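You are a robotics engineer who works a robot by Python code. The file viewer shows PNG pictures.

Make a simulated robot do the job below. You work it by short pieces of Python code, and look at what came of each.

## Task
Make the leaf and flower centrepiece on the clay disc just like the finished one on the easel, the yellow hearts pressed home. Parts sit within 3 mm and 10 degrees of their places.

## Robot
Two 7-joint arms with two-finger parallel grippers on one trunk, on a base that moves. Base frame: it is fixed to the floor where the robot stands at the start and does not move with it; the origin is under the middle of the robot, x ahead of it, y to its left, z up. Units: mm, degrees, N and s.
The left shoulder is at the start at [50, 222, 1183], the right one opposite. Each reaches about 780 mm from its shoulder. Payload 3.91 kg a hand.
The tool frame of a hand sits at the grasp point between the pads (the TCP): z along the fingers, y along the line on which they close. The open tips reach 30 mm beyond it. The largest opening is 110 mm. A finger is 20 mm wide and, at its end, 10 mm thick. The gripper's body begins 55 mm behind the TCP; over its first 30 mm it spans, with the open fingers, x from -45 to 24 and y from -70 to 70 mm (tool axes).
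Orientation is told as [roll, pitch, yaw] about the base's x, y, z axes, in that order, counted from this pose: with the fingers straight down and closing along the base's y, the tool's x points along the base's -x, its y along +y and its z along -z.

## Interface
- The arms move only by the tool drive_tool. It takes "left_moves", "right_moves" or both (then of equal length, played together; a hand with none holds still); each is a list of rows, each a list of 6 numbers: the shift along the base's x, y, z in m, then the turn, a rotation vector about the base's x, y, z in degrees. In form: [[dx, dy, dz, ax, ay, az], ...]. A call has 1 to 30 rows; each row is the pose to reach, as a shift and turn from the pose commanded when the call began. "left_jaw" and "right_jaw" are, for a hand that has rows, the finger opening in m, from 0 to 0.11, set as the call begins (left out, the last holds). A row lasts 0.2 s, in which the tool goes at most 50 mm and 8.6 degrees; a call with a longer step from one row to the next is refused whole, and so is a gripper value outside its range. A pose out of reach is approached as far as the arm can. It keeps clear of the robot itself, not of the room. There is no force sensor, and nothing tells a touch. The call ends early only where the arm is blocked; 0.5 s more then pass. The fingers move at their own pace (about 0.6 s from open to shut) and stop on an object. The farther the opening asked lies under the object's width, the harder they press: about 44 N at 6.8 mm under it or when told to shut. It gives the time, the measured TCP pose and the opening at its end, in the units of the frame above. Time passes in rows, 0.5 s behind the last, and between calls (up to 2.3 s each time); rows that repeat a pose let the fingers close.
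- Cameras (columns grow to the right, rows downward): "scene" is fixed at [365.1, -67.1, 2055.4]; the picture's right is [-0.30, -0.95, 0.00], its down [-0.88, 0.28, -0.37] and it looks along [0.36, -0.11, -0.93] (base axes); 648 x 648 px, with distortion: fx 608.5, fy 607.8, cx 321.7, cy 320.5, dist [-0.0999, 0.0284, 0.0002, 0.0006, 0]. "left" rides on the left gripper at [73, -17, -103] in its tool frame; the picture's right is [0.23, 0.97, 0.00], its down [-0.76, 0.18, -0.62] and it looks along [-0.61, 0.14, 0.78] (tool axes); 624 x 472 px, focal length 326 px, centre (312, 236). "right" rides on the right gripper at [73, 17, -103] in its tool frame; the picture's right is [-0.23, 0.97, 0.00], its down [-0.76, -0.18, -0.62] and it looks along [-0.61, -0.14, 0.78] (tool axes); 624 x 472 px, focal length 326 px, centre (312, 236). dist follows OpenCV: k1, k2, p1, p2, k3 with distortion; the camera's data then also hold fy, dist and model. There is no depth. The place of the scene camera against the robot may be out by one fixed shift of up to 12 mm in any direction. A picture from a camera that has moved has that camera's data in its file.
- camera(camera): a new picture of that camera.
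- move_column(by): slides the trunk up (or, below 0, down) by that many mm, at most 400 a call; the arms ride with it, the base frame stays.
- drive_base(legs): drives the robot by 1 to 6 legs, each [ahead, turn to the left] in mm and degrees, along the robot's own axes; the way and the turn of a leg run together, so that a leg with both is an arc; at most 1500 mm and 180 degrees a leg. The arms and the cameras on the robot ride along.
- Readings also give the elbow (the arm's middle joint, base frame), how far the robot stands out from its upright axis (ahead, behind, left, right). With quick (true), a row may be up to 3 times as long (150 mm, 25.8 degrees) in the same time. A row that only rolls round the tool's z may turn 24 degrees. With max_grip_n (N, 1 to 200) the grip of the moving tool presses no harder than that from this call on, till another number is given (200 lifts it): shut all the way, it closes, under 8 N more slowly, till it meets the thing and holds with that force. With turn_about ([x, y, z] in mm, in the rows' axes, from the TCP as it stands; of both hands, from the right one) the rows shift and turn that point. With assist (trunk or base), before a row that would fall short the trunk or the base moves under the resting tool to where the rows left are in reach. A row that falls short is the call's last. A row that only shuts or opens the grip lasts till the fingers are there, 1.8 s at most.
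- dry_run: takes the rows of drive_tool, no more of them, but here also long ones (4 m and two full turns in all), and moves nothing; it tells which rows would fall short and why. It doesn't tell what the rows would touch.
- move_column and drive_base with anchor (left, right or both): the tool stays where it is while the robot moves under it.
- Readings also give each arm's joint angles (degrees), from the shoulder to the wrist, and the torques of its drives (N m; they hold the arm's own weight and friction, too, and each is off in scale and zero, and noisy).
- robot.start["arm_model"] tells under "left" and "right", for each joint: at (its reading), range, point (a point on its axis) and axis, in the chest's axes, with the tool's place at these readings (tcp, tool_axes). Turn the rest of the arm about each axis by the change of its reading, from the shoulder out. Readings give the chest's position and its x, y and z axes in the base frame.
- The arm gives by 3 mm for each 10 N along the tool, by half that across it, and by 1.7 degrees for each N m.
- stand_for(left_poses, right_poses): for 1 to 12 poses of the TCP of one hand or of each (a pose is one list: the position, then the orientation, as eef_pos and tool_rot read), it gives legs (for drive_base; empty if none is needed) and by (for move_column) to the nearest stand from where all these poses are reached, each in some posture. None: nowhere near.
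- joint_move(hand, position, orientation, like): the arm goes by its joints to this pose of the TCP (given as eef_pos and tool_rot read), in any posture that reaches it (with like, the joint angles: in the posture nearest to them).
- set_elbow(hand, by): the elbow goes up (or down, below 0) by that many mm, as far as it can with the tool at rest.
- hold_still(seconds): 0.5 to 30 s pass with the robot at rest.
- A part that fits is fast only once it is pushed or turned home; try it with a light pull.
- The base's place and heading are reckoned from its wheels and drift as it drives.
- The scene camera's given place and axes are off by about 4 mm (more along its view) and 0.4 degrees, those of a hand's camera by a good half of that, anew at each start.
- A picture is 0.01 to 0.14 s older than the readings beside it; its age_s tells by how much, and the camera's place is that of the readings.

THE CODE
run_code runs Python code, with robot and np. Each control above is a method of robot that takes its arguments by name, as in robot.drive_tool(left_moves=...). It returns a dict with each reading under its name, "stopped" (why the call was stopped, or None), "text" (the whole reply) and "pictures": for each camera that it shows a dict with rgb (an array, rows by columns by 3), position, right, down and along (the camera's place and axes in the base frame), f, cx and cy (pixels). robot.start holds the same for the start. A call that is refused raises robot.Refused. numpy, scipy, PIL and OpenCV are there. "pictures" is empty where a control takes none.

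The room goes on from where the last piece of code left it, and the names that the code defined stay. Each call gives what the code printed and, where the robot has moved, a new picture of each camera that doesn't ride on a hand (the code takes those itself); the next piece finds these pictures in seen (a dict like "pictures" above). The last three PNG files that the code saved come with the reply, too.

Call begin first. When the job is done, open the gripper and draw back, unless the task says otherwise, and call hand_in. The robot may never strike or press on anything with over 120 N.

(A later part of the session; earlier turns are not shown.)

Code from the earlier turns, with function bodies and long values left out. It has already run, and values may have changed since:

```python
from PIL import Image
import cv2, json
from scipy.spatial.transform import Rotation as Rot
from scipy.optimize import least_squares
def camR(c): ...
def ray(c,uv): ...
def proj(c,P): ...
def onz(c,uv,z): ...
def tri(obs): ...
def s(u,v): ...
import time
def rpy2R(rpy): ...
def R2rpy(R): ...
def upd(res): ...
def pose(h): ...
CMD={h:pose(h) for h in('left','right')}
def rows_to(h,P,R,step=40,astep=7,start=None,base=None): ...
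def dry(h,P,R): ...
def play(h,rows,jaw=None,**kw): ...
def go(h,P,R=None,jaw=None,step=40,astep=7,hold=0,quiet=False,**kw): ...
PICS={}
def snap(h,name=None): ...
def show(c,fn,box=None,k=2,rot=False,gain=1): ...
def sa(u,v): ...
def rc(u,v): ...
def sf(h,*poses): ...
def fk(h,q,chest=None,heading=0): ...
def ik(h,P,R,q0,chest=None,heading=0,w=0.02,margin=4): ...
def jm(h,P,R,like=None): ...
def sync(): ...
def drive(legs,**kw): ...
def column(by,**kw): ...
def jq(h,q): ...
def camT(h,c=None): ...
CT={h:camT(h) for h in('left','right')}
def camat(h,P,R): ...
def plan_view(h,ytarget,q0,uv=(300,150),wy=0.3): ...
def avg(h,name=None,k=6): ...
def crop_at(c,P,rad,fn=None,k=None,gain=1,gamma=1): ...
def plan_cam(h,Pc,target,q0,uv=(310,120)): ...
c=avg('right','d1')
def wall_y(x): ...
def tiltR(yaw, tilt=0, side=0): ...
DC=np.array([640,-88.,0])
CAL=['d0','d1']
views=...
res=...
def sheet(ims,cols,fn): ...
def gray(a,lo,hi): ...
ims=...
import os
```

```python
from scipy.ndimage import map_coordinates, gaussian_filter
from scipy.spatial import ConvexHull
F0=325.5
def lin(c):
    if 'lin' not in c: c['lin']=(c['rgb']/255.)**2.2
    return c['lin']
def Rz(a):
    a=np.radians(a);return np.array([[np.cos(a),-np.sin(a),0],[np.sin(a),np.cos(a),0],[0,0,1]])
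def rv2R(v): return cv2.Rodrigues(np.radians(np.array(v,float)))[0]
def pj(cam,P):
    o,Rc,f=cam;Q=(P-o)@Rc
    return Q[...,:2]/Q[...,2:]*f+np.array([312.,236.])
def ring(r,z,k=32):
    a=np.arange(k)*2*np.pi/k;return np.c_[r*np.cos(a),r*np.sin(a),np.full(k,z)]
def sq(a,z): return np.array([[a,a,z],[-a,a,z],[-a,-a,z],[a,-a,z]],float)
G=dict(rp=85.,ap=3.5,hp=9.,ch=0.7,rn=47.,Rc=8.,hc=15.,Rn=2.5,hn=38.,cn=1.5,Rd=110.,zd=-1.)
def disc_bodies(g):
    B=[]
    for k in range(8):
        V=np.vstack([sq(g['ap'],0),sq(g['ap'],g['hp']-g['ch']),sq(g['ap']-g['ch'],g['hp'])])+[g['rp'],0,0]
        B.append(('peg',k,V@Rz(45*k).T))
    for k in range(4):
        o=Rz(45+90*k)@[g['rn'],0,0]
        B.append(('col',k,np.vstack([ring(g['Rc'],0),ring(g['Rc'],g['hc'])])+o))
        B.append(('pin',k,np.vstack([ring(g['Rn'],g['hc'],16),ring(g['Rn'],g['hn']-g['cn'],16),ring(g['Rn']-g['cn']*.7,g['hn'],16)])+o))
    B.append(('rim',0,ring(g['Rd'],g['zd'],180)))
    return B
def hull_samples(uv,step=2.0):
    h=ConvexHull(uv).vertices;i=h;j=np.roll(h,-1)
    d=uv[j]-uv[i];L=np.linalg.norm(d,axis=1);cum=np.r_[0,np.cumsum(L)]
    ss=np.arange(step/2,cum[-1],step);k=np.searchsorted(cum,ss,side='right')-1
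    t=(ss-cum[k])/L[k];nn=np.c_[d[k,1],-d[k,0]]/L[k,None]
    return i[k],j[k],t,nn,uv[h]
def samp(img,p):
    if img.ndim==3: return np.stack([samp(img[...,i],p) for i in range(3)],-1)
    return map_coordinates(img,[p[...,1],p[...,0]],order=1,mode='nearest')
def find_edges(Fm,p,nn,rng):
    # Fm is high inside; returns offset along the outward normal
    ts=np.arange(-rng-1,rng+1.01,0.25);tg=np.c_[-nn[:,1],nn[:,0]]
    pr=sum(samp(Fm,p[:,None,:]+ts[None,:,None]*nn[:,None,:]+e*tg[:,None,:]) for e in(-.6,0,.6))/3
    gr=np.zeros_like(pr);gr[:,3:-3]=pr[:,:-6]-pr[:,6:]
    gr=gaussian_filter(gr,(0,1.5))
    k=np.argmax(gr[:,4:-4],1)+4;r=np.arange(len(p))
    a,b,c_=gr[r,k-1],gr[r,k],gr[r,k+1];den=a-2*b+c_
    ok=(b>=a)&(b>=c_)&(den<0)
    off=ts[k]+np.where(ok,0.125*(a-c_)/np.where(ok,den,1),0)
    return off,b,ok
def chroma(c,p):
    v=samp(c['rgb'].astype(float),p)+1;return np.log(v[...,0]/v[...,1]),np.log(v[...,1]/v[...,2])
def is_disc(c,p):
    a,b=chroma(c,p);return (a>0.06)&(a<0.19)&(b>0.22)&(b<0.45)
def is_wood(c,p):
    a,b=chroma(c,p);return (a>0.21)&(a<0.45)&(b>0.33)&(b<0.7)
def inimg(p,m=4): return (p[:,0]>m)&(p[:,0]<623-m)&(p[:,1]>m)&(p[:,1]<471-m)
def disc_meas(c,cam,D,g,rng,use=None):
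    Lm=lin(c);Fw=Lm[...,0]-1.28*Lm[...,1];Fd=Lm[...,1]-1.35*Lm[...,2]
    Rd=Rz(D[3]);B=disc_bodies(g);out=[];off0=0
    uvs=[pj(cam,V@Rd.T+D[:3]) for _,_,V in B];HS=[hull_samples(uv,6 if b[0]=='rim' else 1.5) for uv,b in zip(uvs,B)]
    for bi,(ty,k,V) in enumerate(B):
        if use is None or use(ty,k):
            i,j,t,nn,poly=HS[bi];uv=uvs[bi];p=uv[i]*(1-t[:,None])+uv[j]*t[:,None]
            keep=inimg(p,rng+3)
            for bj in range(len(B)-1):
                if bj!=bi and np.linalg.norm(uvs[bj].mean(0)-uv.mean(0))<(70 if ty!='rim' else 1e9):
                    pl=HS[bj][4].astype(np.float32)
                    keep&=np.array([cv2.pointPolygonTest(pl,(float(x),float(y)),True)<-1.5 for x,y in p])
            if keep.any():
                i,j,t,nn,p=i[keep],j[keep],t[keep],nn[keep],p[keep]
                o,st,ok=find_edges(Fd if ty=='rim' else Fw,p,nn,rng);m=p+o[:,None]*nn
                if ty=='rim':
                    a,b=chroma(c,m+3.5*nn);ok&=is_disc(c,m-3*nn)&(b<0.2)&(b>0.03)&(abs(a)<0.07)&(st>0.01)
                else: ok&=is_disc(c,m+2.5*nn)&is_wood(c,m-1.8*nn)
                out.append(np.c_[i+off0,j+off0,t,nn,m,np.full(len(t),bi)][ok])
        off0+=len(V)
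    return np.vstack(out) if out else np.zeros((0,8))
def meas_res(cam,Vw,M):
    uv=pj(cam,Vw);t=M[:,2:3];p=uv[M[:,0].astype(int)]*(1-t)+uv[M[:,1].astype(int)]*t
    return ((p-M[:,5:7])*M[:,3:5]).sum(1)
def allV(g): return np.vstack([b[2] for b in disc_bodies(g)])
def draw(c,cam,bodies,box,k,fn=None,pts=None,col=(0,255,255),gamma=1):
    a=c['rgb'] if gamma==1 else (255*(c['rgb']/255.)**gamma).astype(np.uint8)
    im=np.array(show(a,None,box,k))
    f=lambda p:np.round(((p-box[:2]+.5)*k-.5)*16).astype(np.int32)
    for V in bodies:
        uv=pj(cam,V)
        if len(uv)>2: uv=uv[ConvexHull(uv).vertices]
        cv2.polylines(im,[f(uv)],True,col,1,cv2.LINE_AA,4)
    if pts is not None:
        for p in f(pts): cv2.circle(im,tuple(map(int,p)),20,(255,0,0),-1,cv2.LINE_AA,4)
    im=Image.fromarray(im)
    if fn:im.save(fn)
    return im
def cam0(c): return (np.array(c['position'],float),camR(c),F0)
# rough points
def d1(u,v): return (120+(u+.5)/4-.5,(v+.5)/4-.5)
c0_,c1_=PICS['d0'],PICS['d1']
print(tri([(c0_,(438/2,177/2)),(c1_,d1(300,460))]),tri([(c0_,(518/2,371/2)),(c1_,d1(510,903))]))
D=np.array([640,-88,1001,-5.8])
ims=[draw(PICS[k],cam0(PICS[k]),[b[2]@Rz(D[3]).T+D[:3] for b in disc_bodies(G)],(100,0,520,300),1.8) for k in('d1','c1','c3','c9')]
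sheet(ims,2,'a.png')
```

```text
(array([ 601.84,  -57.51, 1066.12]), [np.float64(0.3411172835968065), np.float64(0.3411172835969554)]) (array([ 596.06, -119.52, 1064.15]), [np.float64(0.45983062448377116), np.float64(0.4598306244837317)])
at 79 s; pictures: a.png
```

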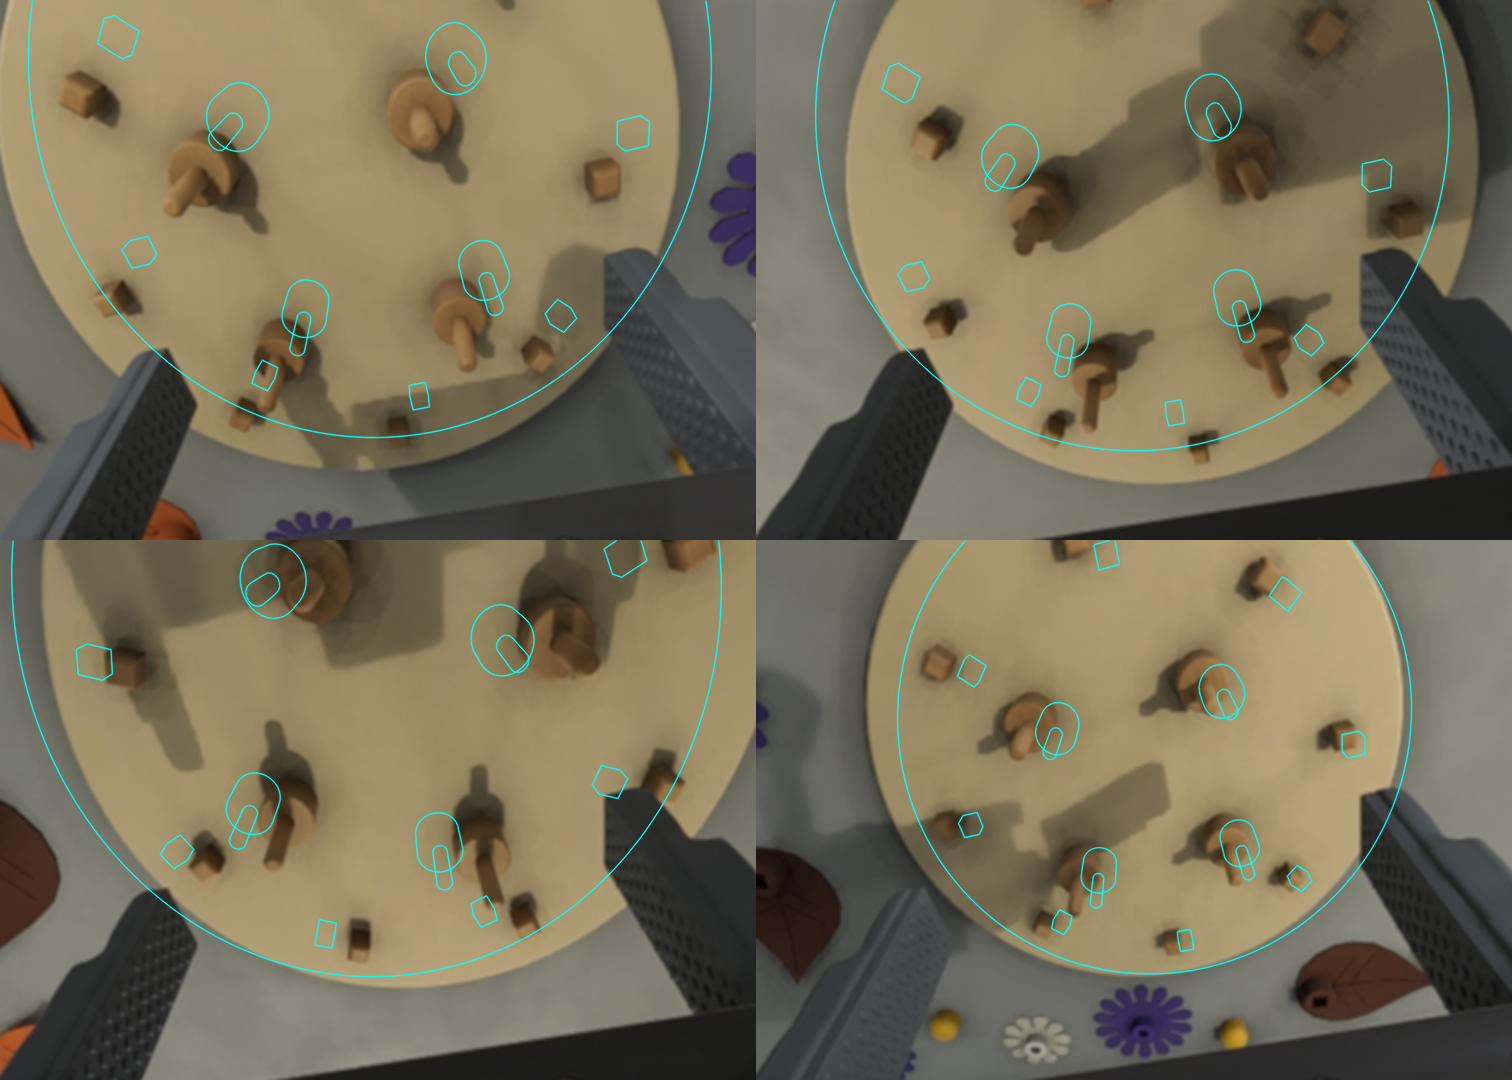

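```python
def blobs(c):
    a=c['rgb'].astype(float)+1;f1=np.log(a[...,0]/a[...,1]);f2=np.log(a[...,1]/a[...,2])
    m=((f1>0.22)&(f1<0.48)&(f2>0.33)&(f2<0.72)).astype(np.uint8);m[300:]=0
    m=cv2.morphologyEx(m,cv2.MORPH_OPEN,np.ones((3,3),np.uint8))
    nb,lab,st,ce=cv2.connectedComponentsWithStats(m)
    return np.array([np.r_[ce[i],st[i,4]] for i in range(1,nb) if st[i,4]>40 and st[i,1]>0])
BL={k:blobs(PICS[k]) for k in CAL}
def cents(D,g): 
    return np.array([Rz(D[3]+45*k)@[g['rp'],0,4.5] for k in range(8)]+[Rz(D[3]+45+90*k)@[g['rn'],0,11] for k in range(4)])+D[:3]
def f(x):
    g=dict(G,rp=x[4],rn=x[5]);out=[]
    for k in CAL:
        uv=pj(cam0(PICS[k]),cents(x[:4],g));d=uv[None]-BL[k][:,None,:2];j=np.argmin((d**2).sum(2),1)
        out.append(d[np.arange(len(j)),j].ravel())
    return np.concatenate(out)
best=min((least_squares(f,[x,y,z,-5.8,85,47],loss='cauchy',f_scale=4) for x in(630,640) for y in(-95,-88) for z in(1005,1020)),key=lambda s:s.cost)
print(best.x,np.median(abs(best.fun)))
D=best.x[:4].copy();G['rp'],G['rn']=best.x[4:]
ims=[draw(PICS[k],cam0(PICS[k]),[b[2]@Rz(D[3]).T+D[:3] for b in disc_bodies(G)],(100,0,520,300),1.8) for k in('d1','c1','c3','c9')]
sheet(ims,2,'a.png')
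```

```text
[ 628.87  -93.54 1019.43   -4.96   81.41   45.35] 0.8467071127369792
at 79 s; pictures: a.png
```

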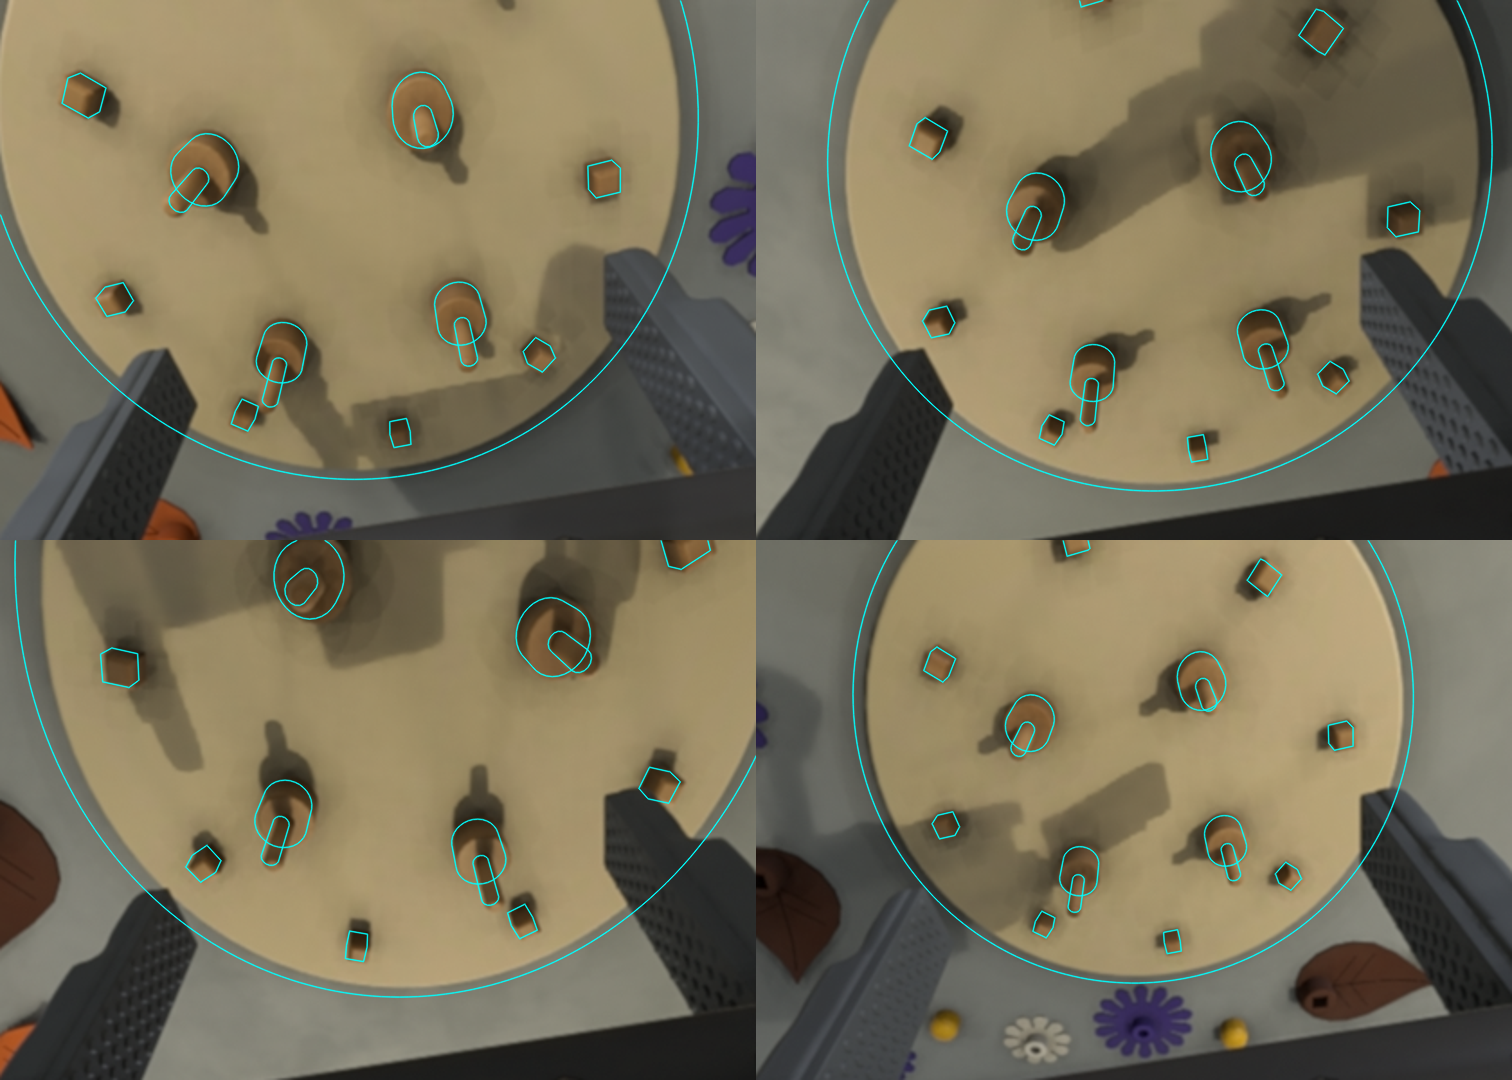

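```python
print(robot.camera(camera='right').keys())
cts=np.array([np.r_[camT('right',PICS[k])[0],Rot.from_matrix(CT['right'][1].T@camT('right',PICS[k])[1]).as_rotvec(degrees=True)] for k in CAL]);print(cts.mean(0),cts.std(0))
G['Rd']=105;G['hn']=39.5
HE=np.zeros(7)  # dt(3) in cam frame, drot(3), df
def camH(c,he=None,dv=None):
    he=HE if he is None else he
    o,Rc=np.array(c['position'],float),c.setdefault('R',camR(c))
    o=o+Rc@he[:3];Rc=Rc@rv2R(he[3:6])
    if dv is not None:
        # correction in world axes about a point near the finger tips
        piv=o+Rc@np.array([0,-20,150.]);Rv=rv2R(dv[3:]);o=piv+Rv@(o-piv)+dv[:3];Rc=Rv@Rc
    return (o,Rc,F0+he[6])
GK=['rp','ap','hp','rn','Rc','hc','Rn','hn','Rd','zd']
DV={k:np.zeros(6) for k in CAL}
from scipy.sparse import lil_matrix
def bundle(keys,rng,sp=0.5,sr=0.15,fixf=True):
    global D,G,HE
    Ms={k:disc_meas(PICS[k],camH(PICS[k],HE,DV[k]),D,G,rng) for k in keys}
    ng=4+len(GK)+7
    x0=np.r_[D,[G[k] for k in GK],HE,np.concatenate([DV[k] for k in keys])]
    def f(x):
        g=dict(G,**dict(zip(GK,x[4:])));Vw=allV(g)@Rz(x[3]).T+x[:3];he=x[ng-7:ng];out=[]
        for i,k in enumerate(keys):
            dv=x[ng+6*i:ng+6*i+6];r=meas_res(camH(PICS[k],he,dv),Vw,Ms[k])
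            out+=[np.sign(r)*np.sqrt(np.log1p((r/0.6)**2))*0.6/0.8,dv[:3]/sp,dv[3:]/sr]
        out.append(np.r_[he[:3]/3,he[3:6]/0.4,he[6]/(0.01 if fixf else 3)])
        return np.concatenate(out)
    N=sum(len(Ms[k])+6 for k in keys)+7;S=np.zeros((N,len(x0)),bool);S[:,:ng]=1;r0=0
    for i,k in enumerate(keys):S[r0:r0+len(Ms[k])+6,ng+6*i:ng+6*i+6]=1;r0+=len(Ms[k])+6
    from scipy.optimize._numdiff import approx_derivative,group_columns
    from scipy.sparse import csc_matrix
    S=csc_matrix(S);gp=group_columns(S)
    s=least_squares(f,x0,jac=lambda x:approx_derivative(f,x,method='2-point',abs_step=1e-4,sparsity=(S,gp)).toarray(),max_nfev=12,x_scale='jac')
    x=s.x;D=x[:4].copy();G=dict(G,**dict(zip(GK,x[4:])));HE=x[ng-7:ng].copy()
    for i,k in enumerate(keys):DV[k]=x[ng+6*i:ng+6*i+6].copy()
    Vw=allV(G)@Rz(D[3]).T+D[:3]
    rr=np.concatenate([meas_res(camH(PICS[k],HE,DV[k]),Vw,Ms[k]) for k in keys])
    print('n',len(rr),'mad %.3f'%np.median(abs(rr)),'D',D,'HE',HE,{k:round(float(G[k]),2) for k in GK})
    return Ms
t0=time.time()
for rng in(4,2.5,1.5): Ms=bundle(CAL,rng)
for k in CAL:print(k,DV[k],len(Ms[k]))
print(time.time()-t0)
ims=[draw(PICS[k],camH(PICS[k],HE,DV[k]),[b[2]@Rz(D[3]).T+D[:3] for b in disc_bodies(G)],(100,0,520,300),1.8,pts=Ms[k][:,5:7]) for k in('d1','c1','c3','c9')]
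sheet(ims,2,'a.png')
```

```text
dict_keys(['stopped', 'text', 'taken', 'pictures'])
[  73.01   17.16 -102.87    0.     -0.04   -0.  ] [1.18 0.77 0.95 0.08 0.09 0.05]
n 7608 mad 0.227 D [ 628.69  -93.3  1017.41   -4.8 ] HE [-0.06  1.07 -2.12  0.17  0.05 -0.21  0.  ] {'rp': 82.46, 'ap': 3.85, 'hp': 11.48, 'rn': 45.68, 'Rc': 8.7, 'hc': 16.57, 'Rn': 2.91, 'hn': 43.09, 'Rd': 106.86, 'zd': -1.16}
n 9343 mad 0.244 D [ 628.67  -93.3  1017.43   -4.8 ] HE [-0.06  1.06 -2.26  0.15  0.05 -0.21  0.  ] {'rp': 82.51, 'ap': 3.84, 'hp': 11.54, 'rn': 45.69, 'Rc': 8.72, 'hc': 16.62, 'Rn': 2.9, 'hn': 43.42, 'Rd': 106.88, 'zd': -1.07}
n 9583 mad 0.243 D [ 628.67  -93.29 1017.39   -4.79] HE [-0.04  1.06 -2.29  0.15  0.05 -0.22  0.  ] {'rp': 82.51, 'ap': 3.83, 'hp': 11.62, 'rn': 45.69, 'Rc': 8.72, 'hc': 16.71, 'Rn': 2.9, 'hn': 43.46, 'Rd': 106.88, 'zd': -1.0}
d0 [ 0.24 -0.72  0.18 -0.06  0.02 -0.04] 594
d1 [ 0.59 -0.46 -0.22  0.03  0.05 -0.02] 695
c0 [-0.31 -1.02  0.1  -0.04  0.05  0.01] 628
c1 [ 0.19  0.73 -0.6   0.06  0.05  0.02] 713
c2 [0.12 0.32 0.76 0.17 0.   0.02] 592
c3 [0.94 0.3  0.15 0.08 0.03 0.02] 668
c4 [-0.48  0.68 -0.4  -0.13  0.04  0.03] 701
c5 [ 0.56 -1.11  0.18 -0.   -0.01 -0.07] 474
c6 [ 0.2   0.56  0.96  0.15  0.12 -0.01] 684
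c7 [-0.53  1.21 -0.31  0.01 -0.13  0.13] 775
c8 [-0.62  0.86 -1.07  0.14  0.1   0.05] 728
c9 [ 0.13 -0.12 -0.43 -0.05  0.01  0.06] 601
c10 [-0.87 -0.27  0.74 -0.   -0.01 -0.06] 677
c11 [ 0.02 -0.08  0.02  0.08  0.07 -0.01] 491
c12 [-0.08 -0.78 -0.03 -0.02 -0.01 -0.01] 562
12.168074369430542
at 79 s; pictures: a.png
```

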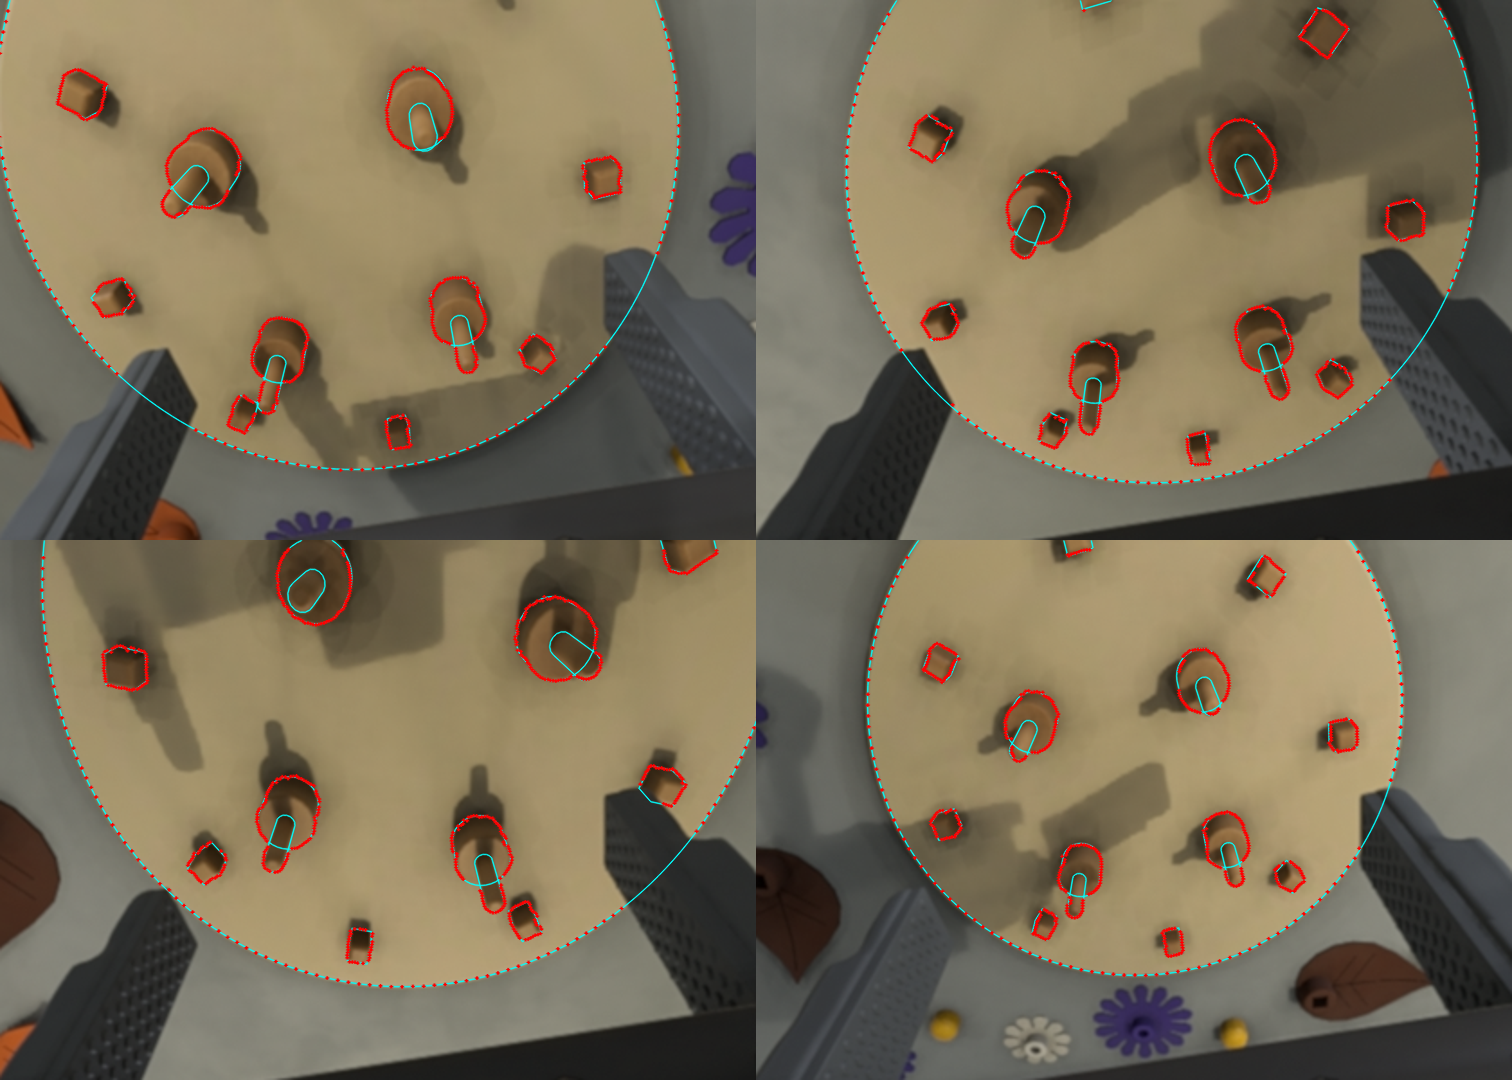

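```python
tN=np.array([73.01,17.1,-102.9]);RN=CT['right'][1]@rv2R([0,-0.04,0])
tC=tN+RN@HE[:3];RC=RN@rv2R(HE[3:6])   # true camera in tool frame
print(tC)
def tool_from_cam(cam):
    Rt=cam[1]@RC.T;return cam[0]-Rt@tC,Rt
rowsA=[]
for i,(yaw,ti,si,z,off) in enumerate(views):
    Rm=tiltR(yaw,ti,si);P=DC+np.array([0,0,z])+off*rpy2R([0,0,yaw])[:,0];k='c%d'%i
    p,Rt=tool_from_cam(camH(PICS[k],HE,DV[k]))
    rowsA.append(np.r_[p-P,Rot.from_matrix(Rt@Rm.T).as_rotvec(degrees=True),p-PICS[k]['tcp'][0],Rot.from_matrix(Rt@PICS[k]['tcp'][1].T).as_rotvec(degrees=True)])
    print(yaw,rowsA[-1])
print(np.mean(rowsA,0),np.std(rowsA,0))
```

```text
[  73.6    17.19 -105.35]
-140 [ 0.84 -0.76  0.29  0.12  0.13 -0.28 -0.01 -0.29  0.29 -0.02  0.14  0.02]
-185 [ 0.29 -1.9   0.49  0.23 -0.09 -0.12  0.79 -0.1  -0.01  0.13 -0.08 -0.02]
-230 [ 1.02 -1.88  0.63  0.   -0.04 -0.17  1.59 -1.44  0.33  0.08  0.02  0.03]
-250 [ 0.59 -1.86 -0.39  0.08 -0.23 -0.    0.05 -1.26  0.01  0.11 -0.01 -0.1 ]
-185 [ 0.25 -1.01  0.41 -0.07 -0.03  0.34 -0.39 -0.28 -0.09 -0.06  0.07  0.04]
-140 [ 0.83 -0.86  1.21  0.12 -0.12  0.22  0.07 -0.35  1.11  0.06 -0.05 -0.08]
-96 [ 0.98 -1.85  0.9   0.12 -0.02 -0.08  1.05 -1.63 -0.9   0.13  0.08  0.02]
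-96 [ 0.58 -1.43  0.1   0.06  0.05  0.09 -1.52 -0.53 -0.4   0.03 -0.24  0.17]
-50 [ 1.18 -2.37  0.88  0.09  0.27  0.13  1.42 -0.05  1.28  0.15  0.05  0.03]
-5 [ 0.67 -2.42  0.76  0.23  0.02  0.26 -0.44 -0.44 -1.24  0.13  0.02  0.16]
30 [ 1.19 -1.82 -0.04 -0.09 -0.06  0.19 -0.51 -1.22  0.66  0.01 -0.23 -0.11]
-50 [ 0.6  -1.74  0.76  0.42  0.29 -0.16  1.06 -1.23  0.26  0.11  0.03  0.04]
-96 [ 0.49 -1.49  0.36  0.1   0.09 -0.25 -0.18 -0.47 -0.64  0.    0.1  -0.05]
[ 0.73 -1.65  0.49  0.11  0.02  0.01  0.23 -0.72  0.05  0.07 -0.01  0.01] [0.3  0.5  0.42 0.13 0.14 0.2  0.86 0.53 0.7  0.06 0.11 0.08]
at 79 s; pictures: none, as the robot has not moved
```

```python
OFF=np.array([0.73,-1.65,0.49])   # true minus commanded
def look(name,k=4,h='right'):
    c=avg(h,name,k);c['cmd']=(CMD[h][0].copy(),CMD[h][1].copy());c['off']=OFF.copy();return c
def camC(c):
    p,R=c['cmd'];p=p+c['off'];return (p+R@tC,R@RC,F0)
def chk(res):
    e=res['right_elbow'];return 'elbow %s wall %.0f q %s'%(e,e[1]-wall_y(e[0]),res['right_joint angles'])
def safe_go(P,Rm=None,**kw):
    Rm=CMD['right'][1] if Rm is None else Rm
    t=dry('right',P,Rm)
    if not t.startswith('every'): raise RuntimeError(t)
    res=go('right',P,Rm,quiet=True,**kw)
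    if res['stopped']: raise RuntimeError('stopped')
    return res
res=safe_go([740,-230,1150],tiltR(-96));print(chk(res))
for i,(P,yaw) in enumerate([([750,-250,1075],-96),([765,-235,1075],-186),([750,-225,1075],-6),([690,-290,1075],-6),([640,-290,1075],-96),([630,-280,1075],-186)]):
    res=safe_go(P,tiltR(yaw));print(chk(res));look('p%d'%i)
    e=res['right_elbow']
    if e[1]-wall_y(e[0])<95:break
sheet([show(PICS['p%d'%j],None,(60,0,560,320),k=1.5) for j in range(i+1)],2,'a.png')
```

```text
elbow [474.9, -330.6, 1278.6] wall 148 q [126.1, 76.3, -115.1, 77.5, -83.9, 101.6, -59.1]
elbow [477.3, -337.4, 1262.9] wall 141 q [116.7, 78.3, -117.2, 75.6, -84.5, 90.3, -63.0]
elbow [490.6, -323.1, 1270.2] wall 157 q [113.3, 74.5, -116.2, 72.3, -83.0, 88.3, 27.3]
Traceback (most recent call last):
  File "code32", line 18, in <module>
    res=safe_go(P,tiltR(yaw));print(chk(res));look('p%d'%i)
  File "code32", line 12, in safe_go
    if not t.startswith('every'): raise RuntimeError(t)
                                  ^^^^^^^^^^^^^^^^^^^^^
RuntimeError: right hand would fall short: row 22, 23, 24, 25, 26 (row 22: joint 3, 7 at its end (1 is at the shoulder); short by 2.0 mm and 8.0 degrees; another posture of the arm reaches the last pose; with assist the robot looks for a place from which the rows are in reach)
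at 85 s; pictures: scene
```

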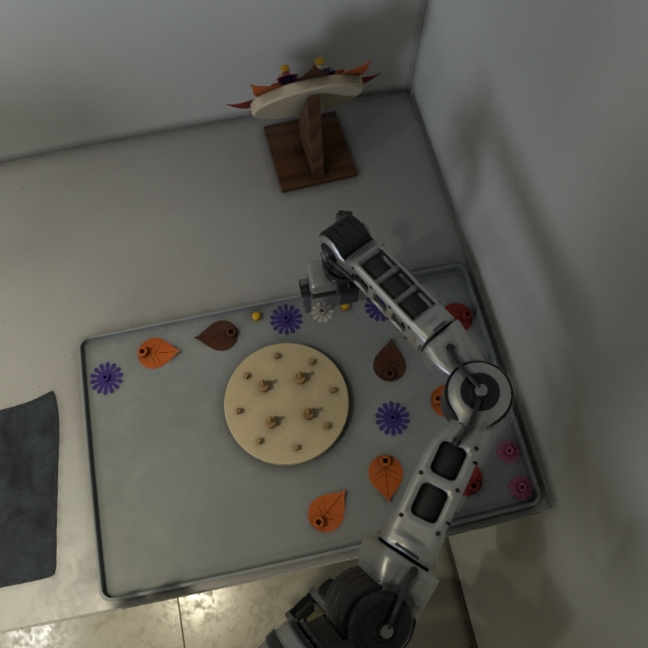

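```python
ORI=np.array([-186.,0,0])
def path_rows(P,ori,step,astep):
    p0,R0=CMD['right'];P=np.array(P,float);ori=np.array(ori,float)
    nst=max(1,int(np.ceil(max(np.linalg.norm(P-p0)/step,np.linalg.norm(ori-ORI)/astep))))
    return [(p0+(P-p0)*i/nst,ORI+(ori-ORI)*i/nst) for i in range(1,nst+1)]
def torows(seq):
    p0,R0=CMD['right']
    return [[float(x) for x in np.r_[(p-p0)/1000,Rot.from_matrix(tiltR(*o)@R0.T).as_rotvec(degrees=True)]] for p,o in seq]
def run_seq(seq,jaw=None,check=True,**kw):
    global ORI
    while seq:
        part=seq[:20];seq=seq[20:];rows=torows(part)
        if check:
            t=robot.dry_run(right_moves=rows)['text']
            if not t.startswith('every'): raise RuntimeError(t)
        res=play('right',rows,jaw,**kw);jaw=None
        if res['stopped'] or 'out of reach' in res['text']:
            print(res['text']);CMD['right']=pose('right');e=R2rpy(CMD['right'][1])
            ORI=np.array([e[2]+360*round((part[-1][1][0]-e[2])/360),-e[1],e[0]]);raise RuntimeError('stopped: %s'%res['stopped'])
        CMD['right']=(part[-1][0].copy(),tiltR(*part[-1][1]));ORI=part[-1][1].copy()
    return res
def mv(P=None,yaw=None,tilt=None,side=None,jaw=None,step=35,astep=7,hold=0,d=None,**kw):
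    if P is None: P=CMD['right'][0].copy()
    P=np.array(P,float)
    if d is not None: P=P+np.array(d,float)
    ori=[ORI[0] if yaw is None else yaw,ORI[1] if tilt is None else tilt,ORI[2] if side is None else side]
    seq=path_rows(P,ori,step,astep);seq+=[seq[-1]]*hold
    return run_seq(seq,jaw,**kw)
for i,(P,yaw) in enumerate([([750,-225,1075],-6),([690,-290,1075],-6),([640,-280,1075],-96),([640,-280,1075],-186)],2):
    res=mv(P,yaw);print(chk(res));look('p%d'%i)
    e=res['right_elbow']
    if e[1]-wall_y(e[0])<95:break
sheet([show(PICS['p%d'%j],None,(60,0,560,320),k=1.5) for j in range(i+1)],2,'a.png')
```

```text
elbow [482.1, -334.2, 1265.4] wall 145 q [115.0, 76.7, -116.3, 78.4, -84.0, 89.3, -148.8]
elbow [415.7, -374.8, 1230.9] wall 97 q [118.4, 93.7, -111.5, 89.8, -91.7, 96.6, -152.7]
elbow [378.2, -391.6, 1203.8] wall 76 q [122.9, 102.5, -111.0, 103.3, -94.2, 102.5, -57.1]
at 95 s; pictures: scene, a.png
```

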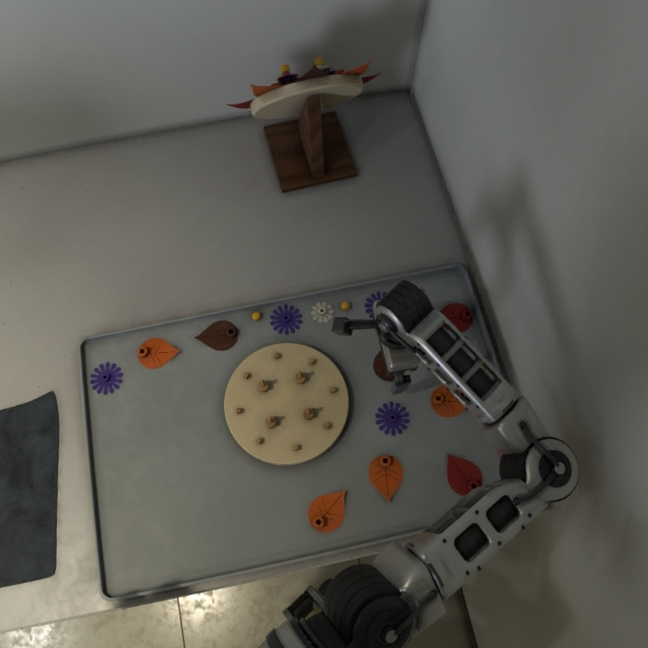

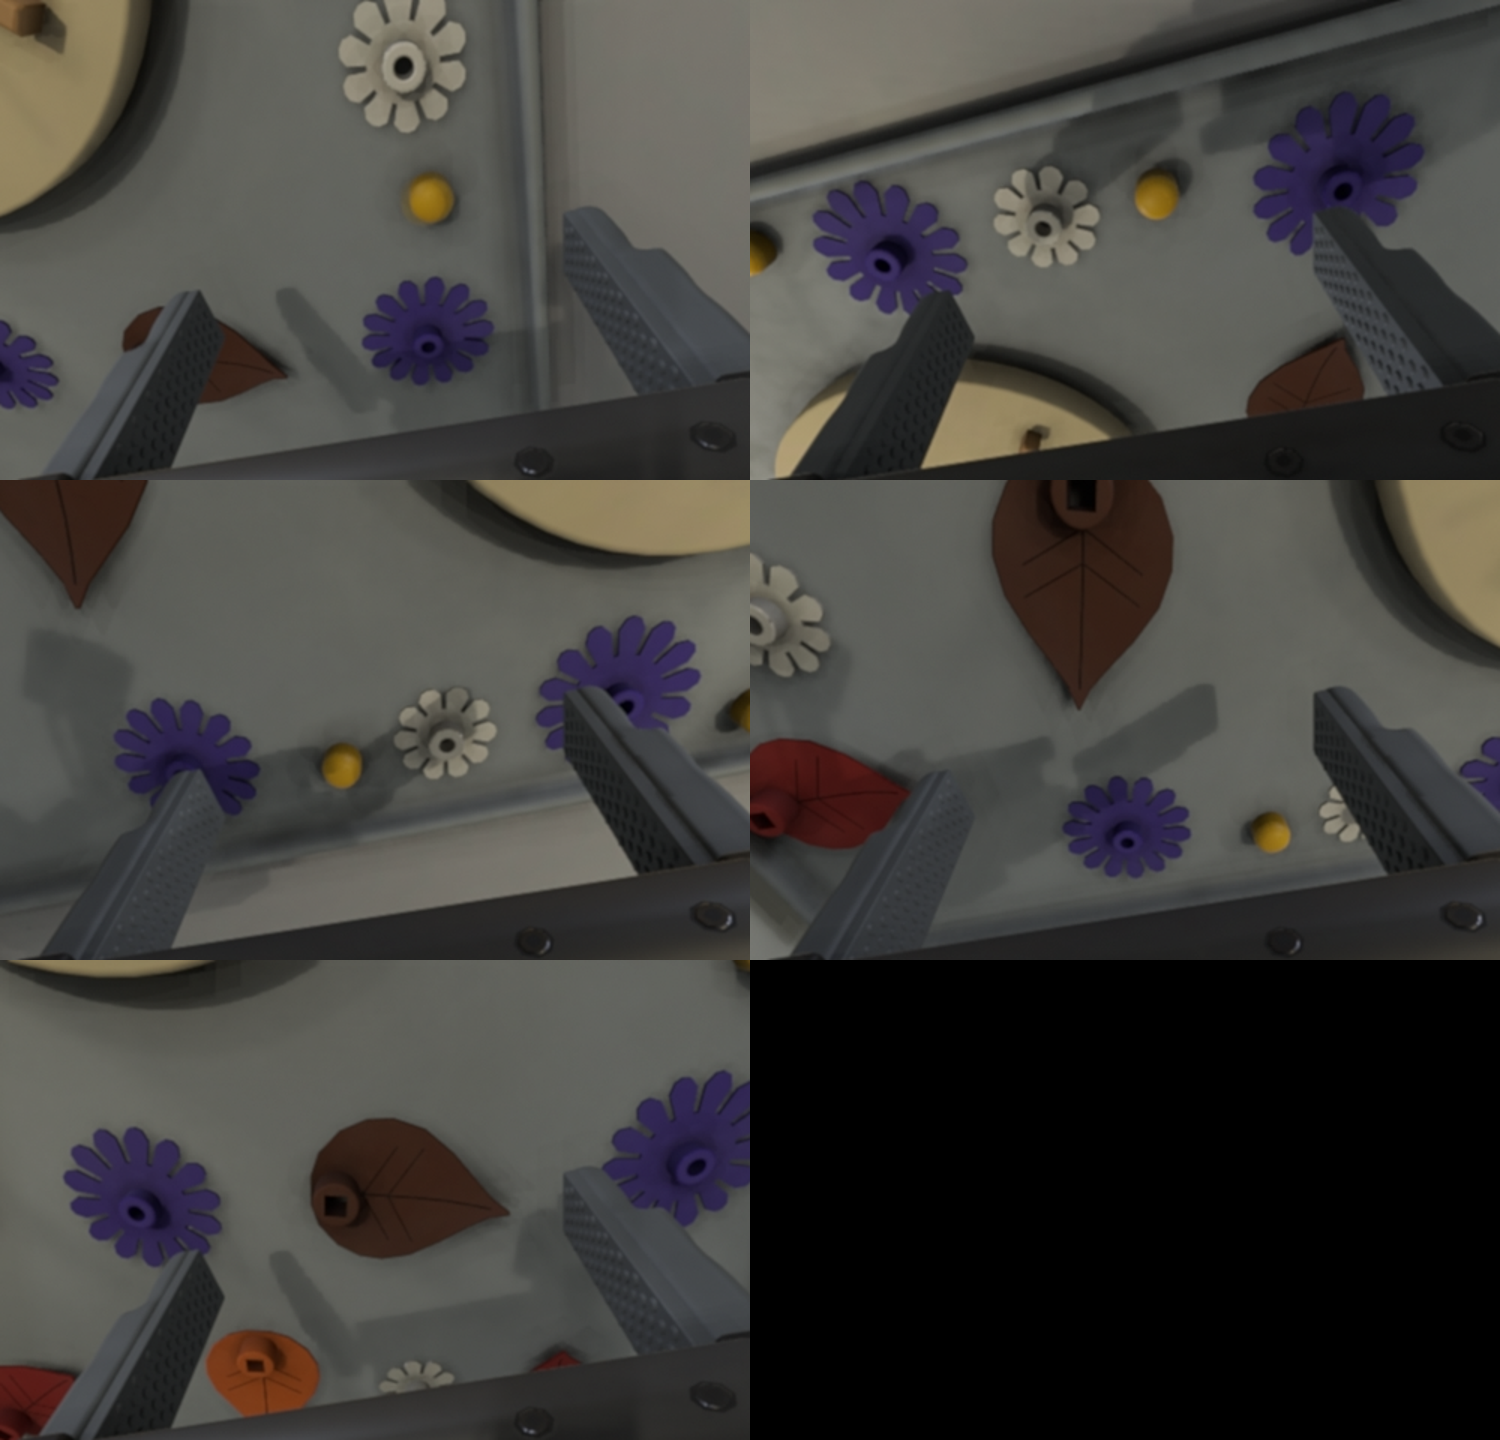

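```python
res=upd(robot.set_elbow(hand='right',by=120));print(res['text'])
def yellow(c):
    a=c['rgb'].astype(float)+1;f1=np.log(a[...,0]/a[...,1]);f2=np.log(a[...,1]/a[...,2])
    m=((f1>0.12)&(f1<0.5)&(f2>0.95)).astype(np.uint8)
    m=cv2.morphologyEx(m,cv2.MORPH_OPEN,np.ones((3,3),np.uint8))
    nb,lab,st,ce=cv2.connectedComponentsWithStats(m)
    return [(ce[i],st[i,4]) for i in range(1,nb) if st[i,4]>25]
def bp(cam,uv,z):
    o,Rc,f=cam;v=Rc@np.array([(uv[0]-312)/f,(uv[1]-236)/f,1.]);return o+v*(z-o[2])/v[2]
for k in CAL+['p0','p1','p2','p3','p4']:
    c=PICS[k];cam=camH(c,HE,DV[k]) if k in DV else camC(c)
    print(k,[(bp(cam,uv,1006)[:2].round(1).tolist(),int(a)) for uv,a in yellow(c)])
```

```text
time: 97.6
left_eef_pos: [362.8, 392.8, 1381.1]
left_tool_rot: [0.2, -0.3, 25.1]
left_grip_width: 109.9
left_joint angles: [148.7, 41.4, -102.0, 91.9, -43.9, 115.1, -123.5]
left_joint torques: [7.87, -2.55, 3.9, -2.71, 0.09, 0.14, -0.04]
left_elbow: [136.7, 513.0, 1434.8]
right_eef_pos: [640.6, -279.7, 1074.8]
right_tool_rot: [0.1, -0.3, -96.1]
right_grip_width: 110.0
right_joint angles: [29.6, 111.1, -41.1, 103.3, -74.2, 76.8, -59.9]
right_joint torques: [3.29, 8.98, 4.7, -1.85, 0.02, -0.06, 0.06]
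right_elbow: [379.6, -375.2, 1323.4]
trunk travel left (down, up): [-479.0, 4.0]
robot x, y, heading: [152.9, 75.5, 24.9]
stands out: [375.0, 293.0, 472.0, 578.0]
chest position: [149.3, 73.7, 1235.8]
chest axes: [[0.9067, 0.4218, 0.0001], [-0.4218, 0.9067, 0.0001], [0.0, -0.0002, 1.0]]
d0 [([800.2, -90.0], 244)]
d1 [([800.3, -88.8], 628)]
c0 [([743.0, -247.0], 456), ([302.0, 101.0], 153), ([271.0, 114.3], 60)]
c1 []
c2 [([801.6, -88.0], 548)]
c3 [([800.3, -87.8], 898)]
c4 []
c5 [([742.7, -247.2], 495), ([302.6, 105.7], 59)]
c6 [([801.0, -85.9], 447), ([741.5, -246.0], 169)]
c7 []
c8 []
c9 [([740.4, -247.1], 153), ([800.2, -87.2], 130)]
c10 [([740.3, -247.7], 457), ([799.4, -87.6], 193)]
c11 []
c12 [([801.6, -85.9], 336), ([742.0, -246.5], 135)]
p0 [([771.4, -248.7], 593)]
p1 [([772.3, -249.8], 544), ([803.1, -92.4], 629)]
p2 [([800.5, -90.7], 737), ([771.4, -249.5], 487)]
p3 [([770.1, -250.7], 384)]
p4 [([769.7, -254.9], 132)]
at 98 s; pictures: scene
```

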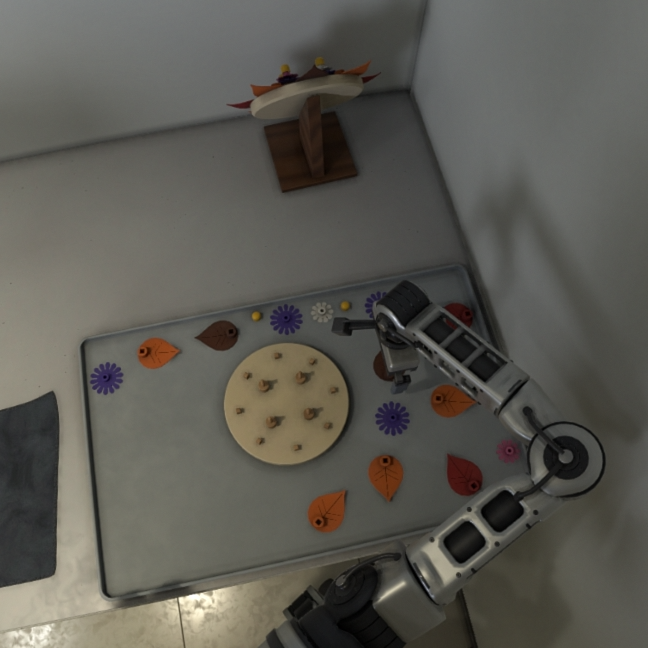

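```python
res=upd(robot.set_elbow(hand='right',by=80));print(chk(res))
res=mv([640,-280,1200],-96);print(chk(res))
c=look('w0');show(c,'a.png')
```

```text
elbow [393.0, -331.0, 1407.9] wall 139 q [5.0, 126.3, -35.3, 103.3, -55.9, 58.8, -68.7]
elbow [358.7, -320.9, 1429.7] wall 145 q [12.9, 133.0, -26.9, 95.6, -48.8, 79.2, -72.8]
at 100 s; pictures: scene, a.png
```

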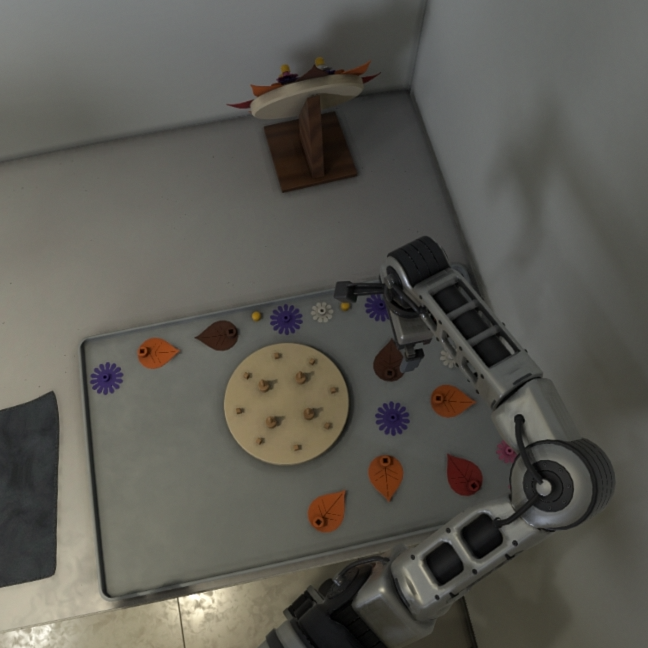

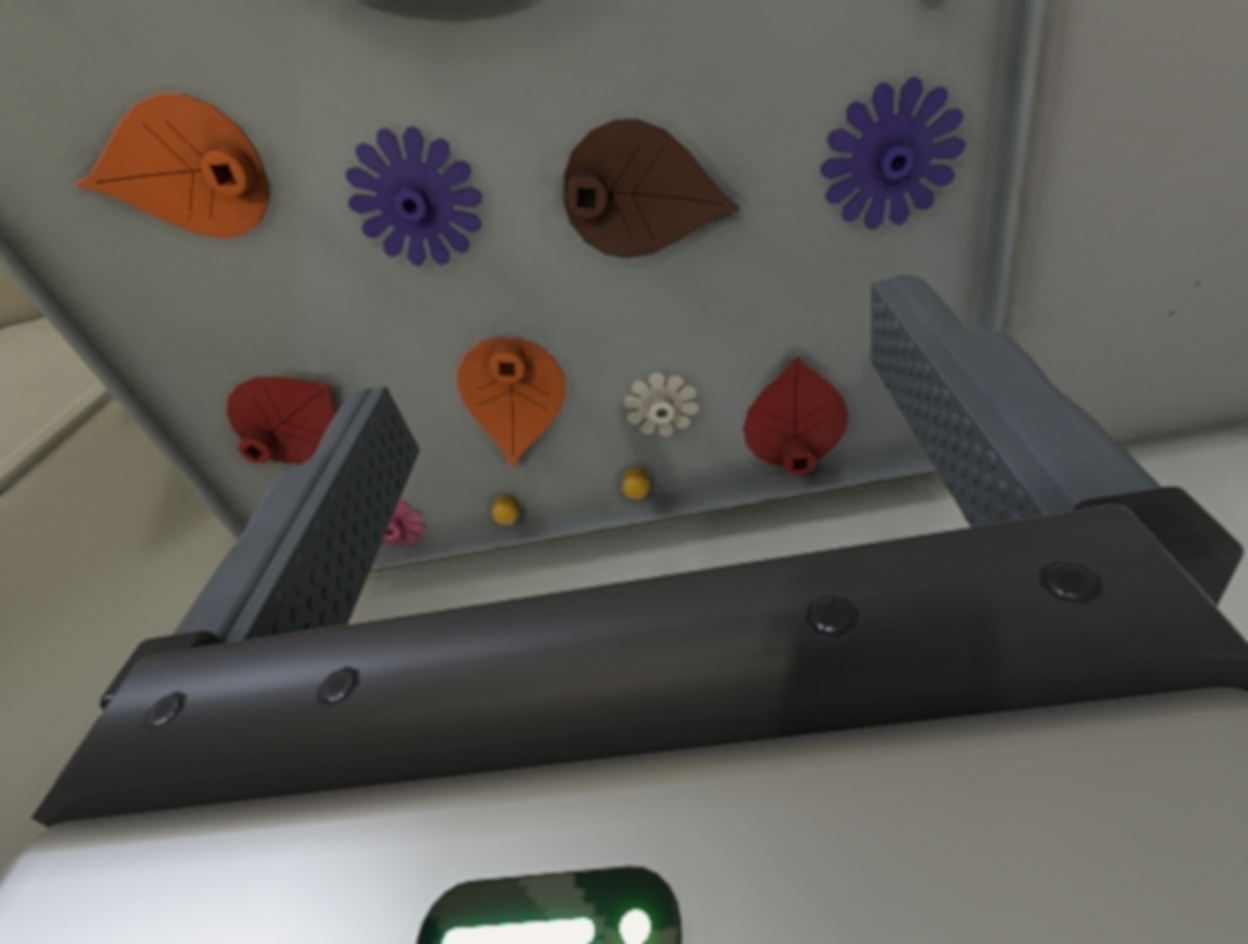

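```python
def triC(obs):
    A=np.zeros((3,3));b=np.zeros(3);rs=[]
    for cam,uv in obs:
        o,Rc,f=cam;v=Rc@np.array([(uv[0]-312)/f,(uv[1]-236)/f,1.]);v/=np.linalg.norm(v);rs.append((o,v))
        M=np.eye(3)-np.outer(v,v);A+=M;b+=M@o
    P=np.linalg.solve(A,b);return P,np.array([np.linalg.norm(np.cross(P-o,v)) for o,v in rs])
def sh(i,u,v): return (60+(u-750*(i%2)+.5)/1.5-.5,(v-480*(i//2)+.5)/1.5-.5)
C=lambda k:camC(PICS[k])
print('whA hole',triC([(C('p0'),sh(0,403,66)),(C('p1'),sh(1,1043,228)),(C('p2'),sh(2,447,745))]))
print('puC hole',triC([(C('p0'),sh(0,428,346)),(C('p1'),sh(1,1343,190)),(C('p3'),sh(3,1127,842)),(C('p4'),sh(4,696,1166)),(C('w0'),(898/2,162/2))]))
print('brB tip',triC([(C('p0'),sh(0,288,377)),(C('p2'),sh(2,78,608)),(C('p3'),sh(3,1079,709)),(C('p4'),sh(4,510,1214)),(C('w0'),(738/2,206/2))]))
print('brB hole',triC([(C('p3'),sh(3,1081,496)),(C('p4'),sh(4,335,1207)),(C('w0'),(585/2,197/2))]))
print('heB',triC([(C(k),yellow(PICS[k])[i][0]) for k,i in(('p0',0),('p1',0),('p2',1),('p3',0))]))
def crop3(k,P,rad,kk,gamma=.6):
    c=PICS[k];u,v=np.round(pj(camC(c),np.array(P,float))).astype(int)
    return show((255*(c['rgb']/255.)**gamma).astype(np.uint8),None,(u-rad,v-rad,u+rad,v+rad),kk)
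sheet([crop3('p0',[775,-207,1005],50,5),crop3('p2',[775,-207,1005],50,5),crop3('p3',[755,-315,1005],50,5),crop3('p4',[625,-282,1005],50,5),crop3('p4',[548,-258,1005],50,5),crop3('p4',[556,-345,1005],50,5)],3,'a.png')
```

```text
whA hole (array([ 774.98, -205.86, 1007.82]), array([0.66, 0.16, 0.53]))
puC hole (array([ 753.18, -313.27, 1007.1 ]), array([0.03, 0.4 , 0.62, 0.54, 0.42]))
brB tip (array([ 685.75, -309.25, 1007.78]), array([0.4 , 0.8 , 0.56, 0.44, 1.44]))
brB hole (array([ 624.05, -281.96, 1014.9 ]), array([1.54, 0.34, 1.22]))
heB (array([ 771.71, -249.9 , 1004.26]), array([0.56, 0.21, 0.5 , 0.65]))
at 100 s; pictures: a.png
```

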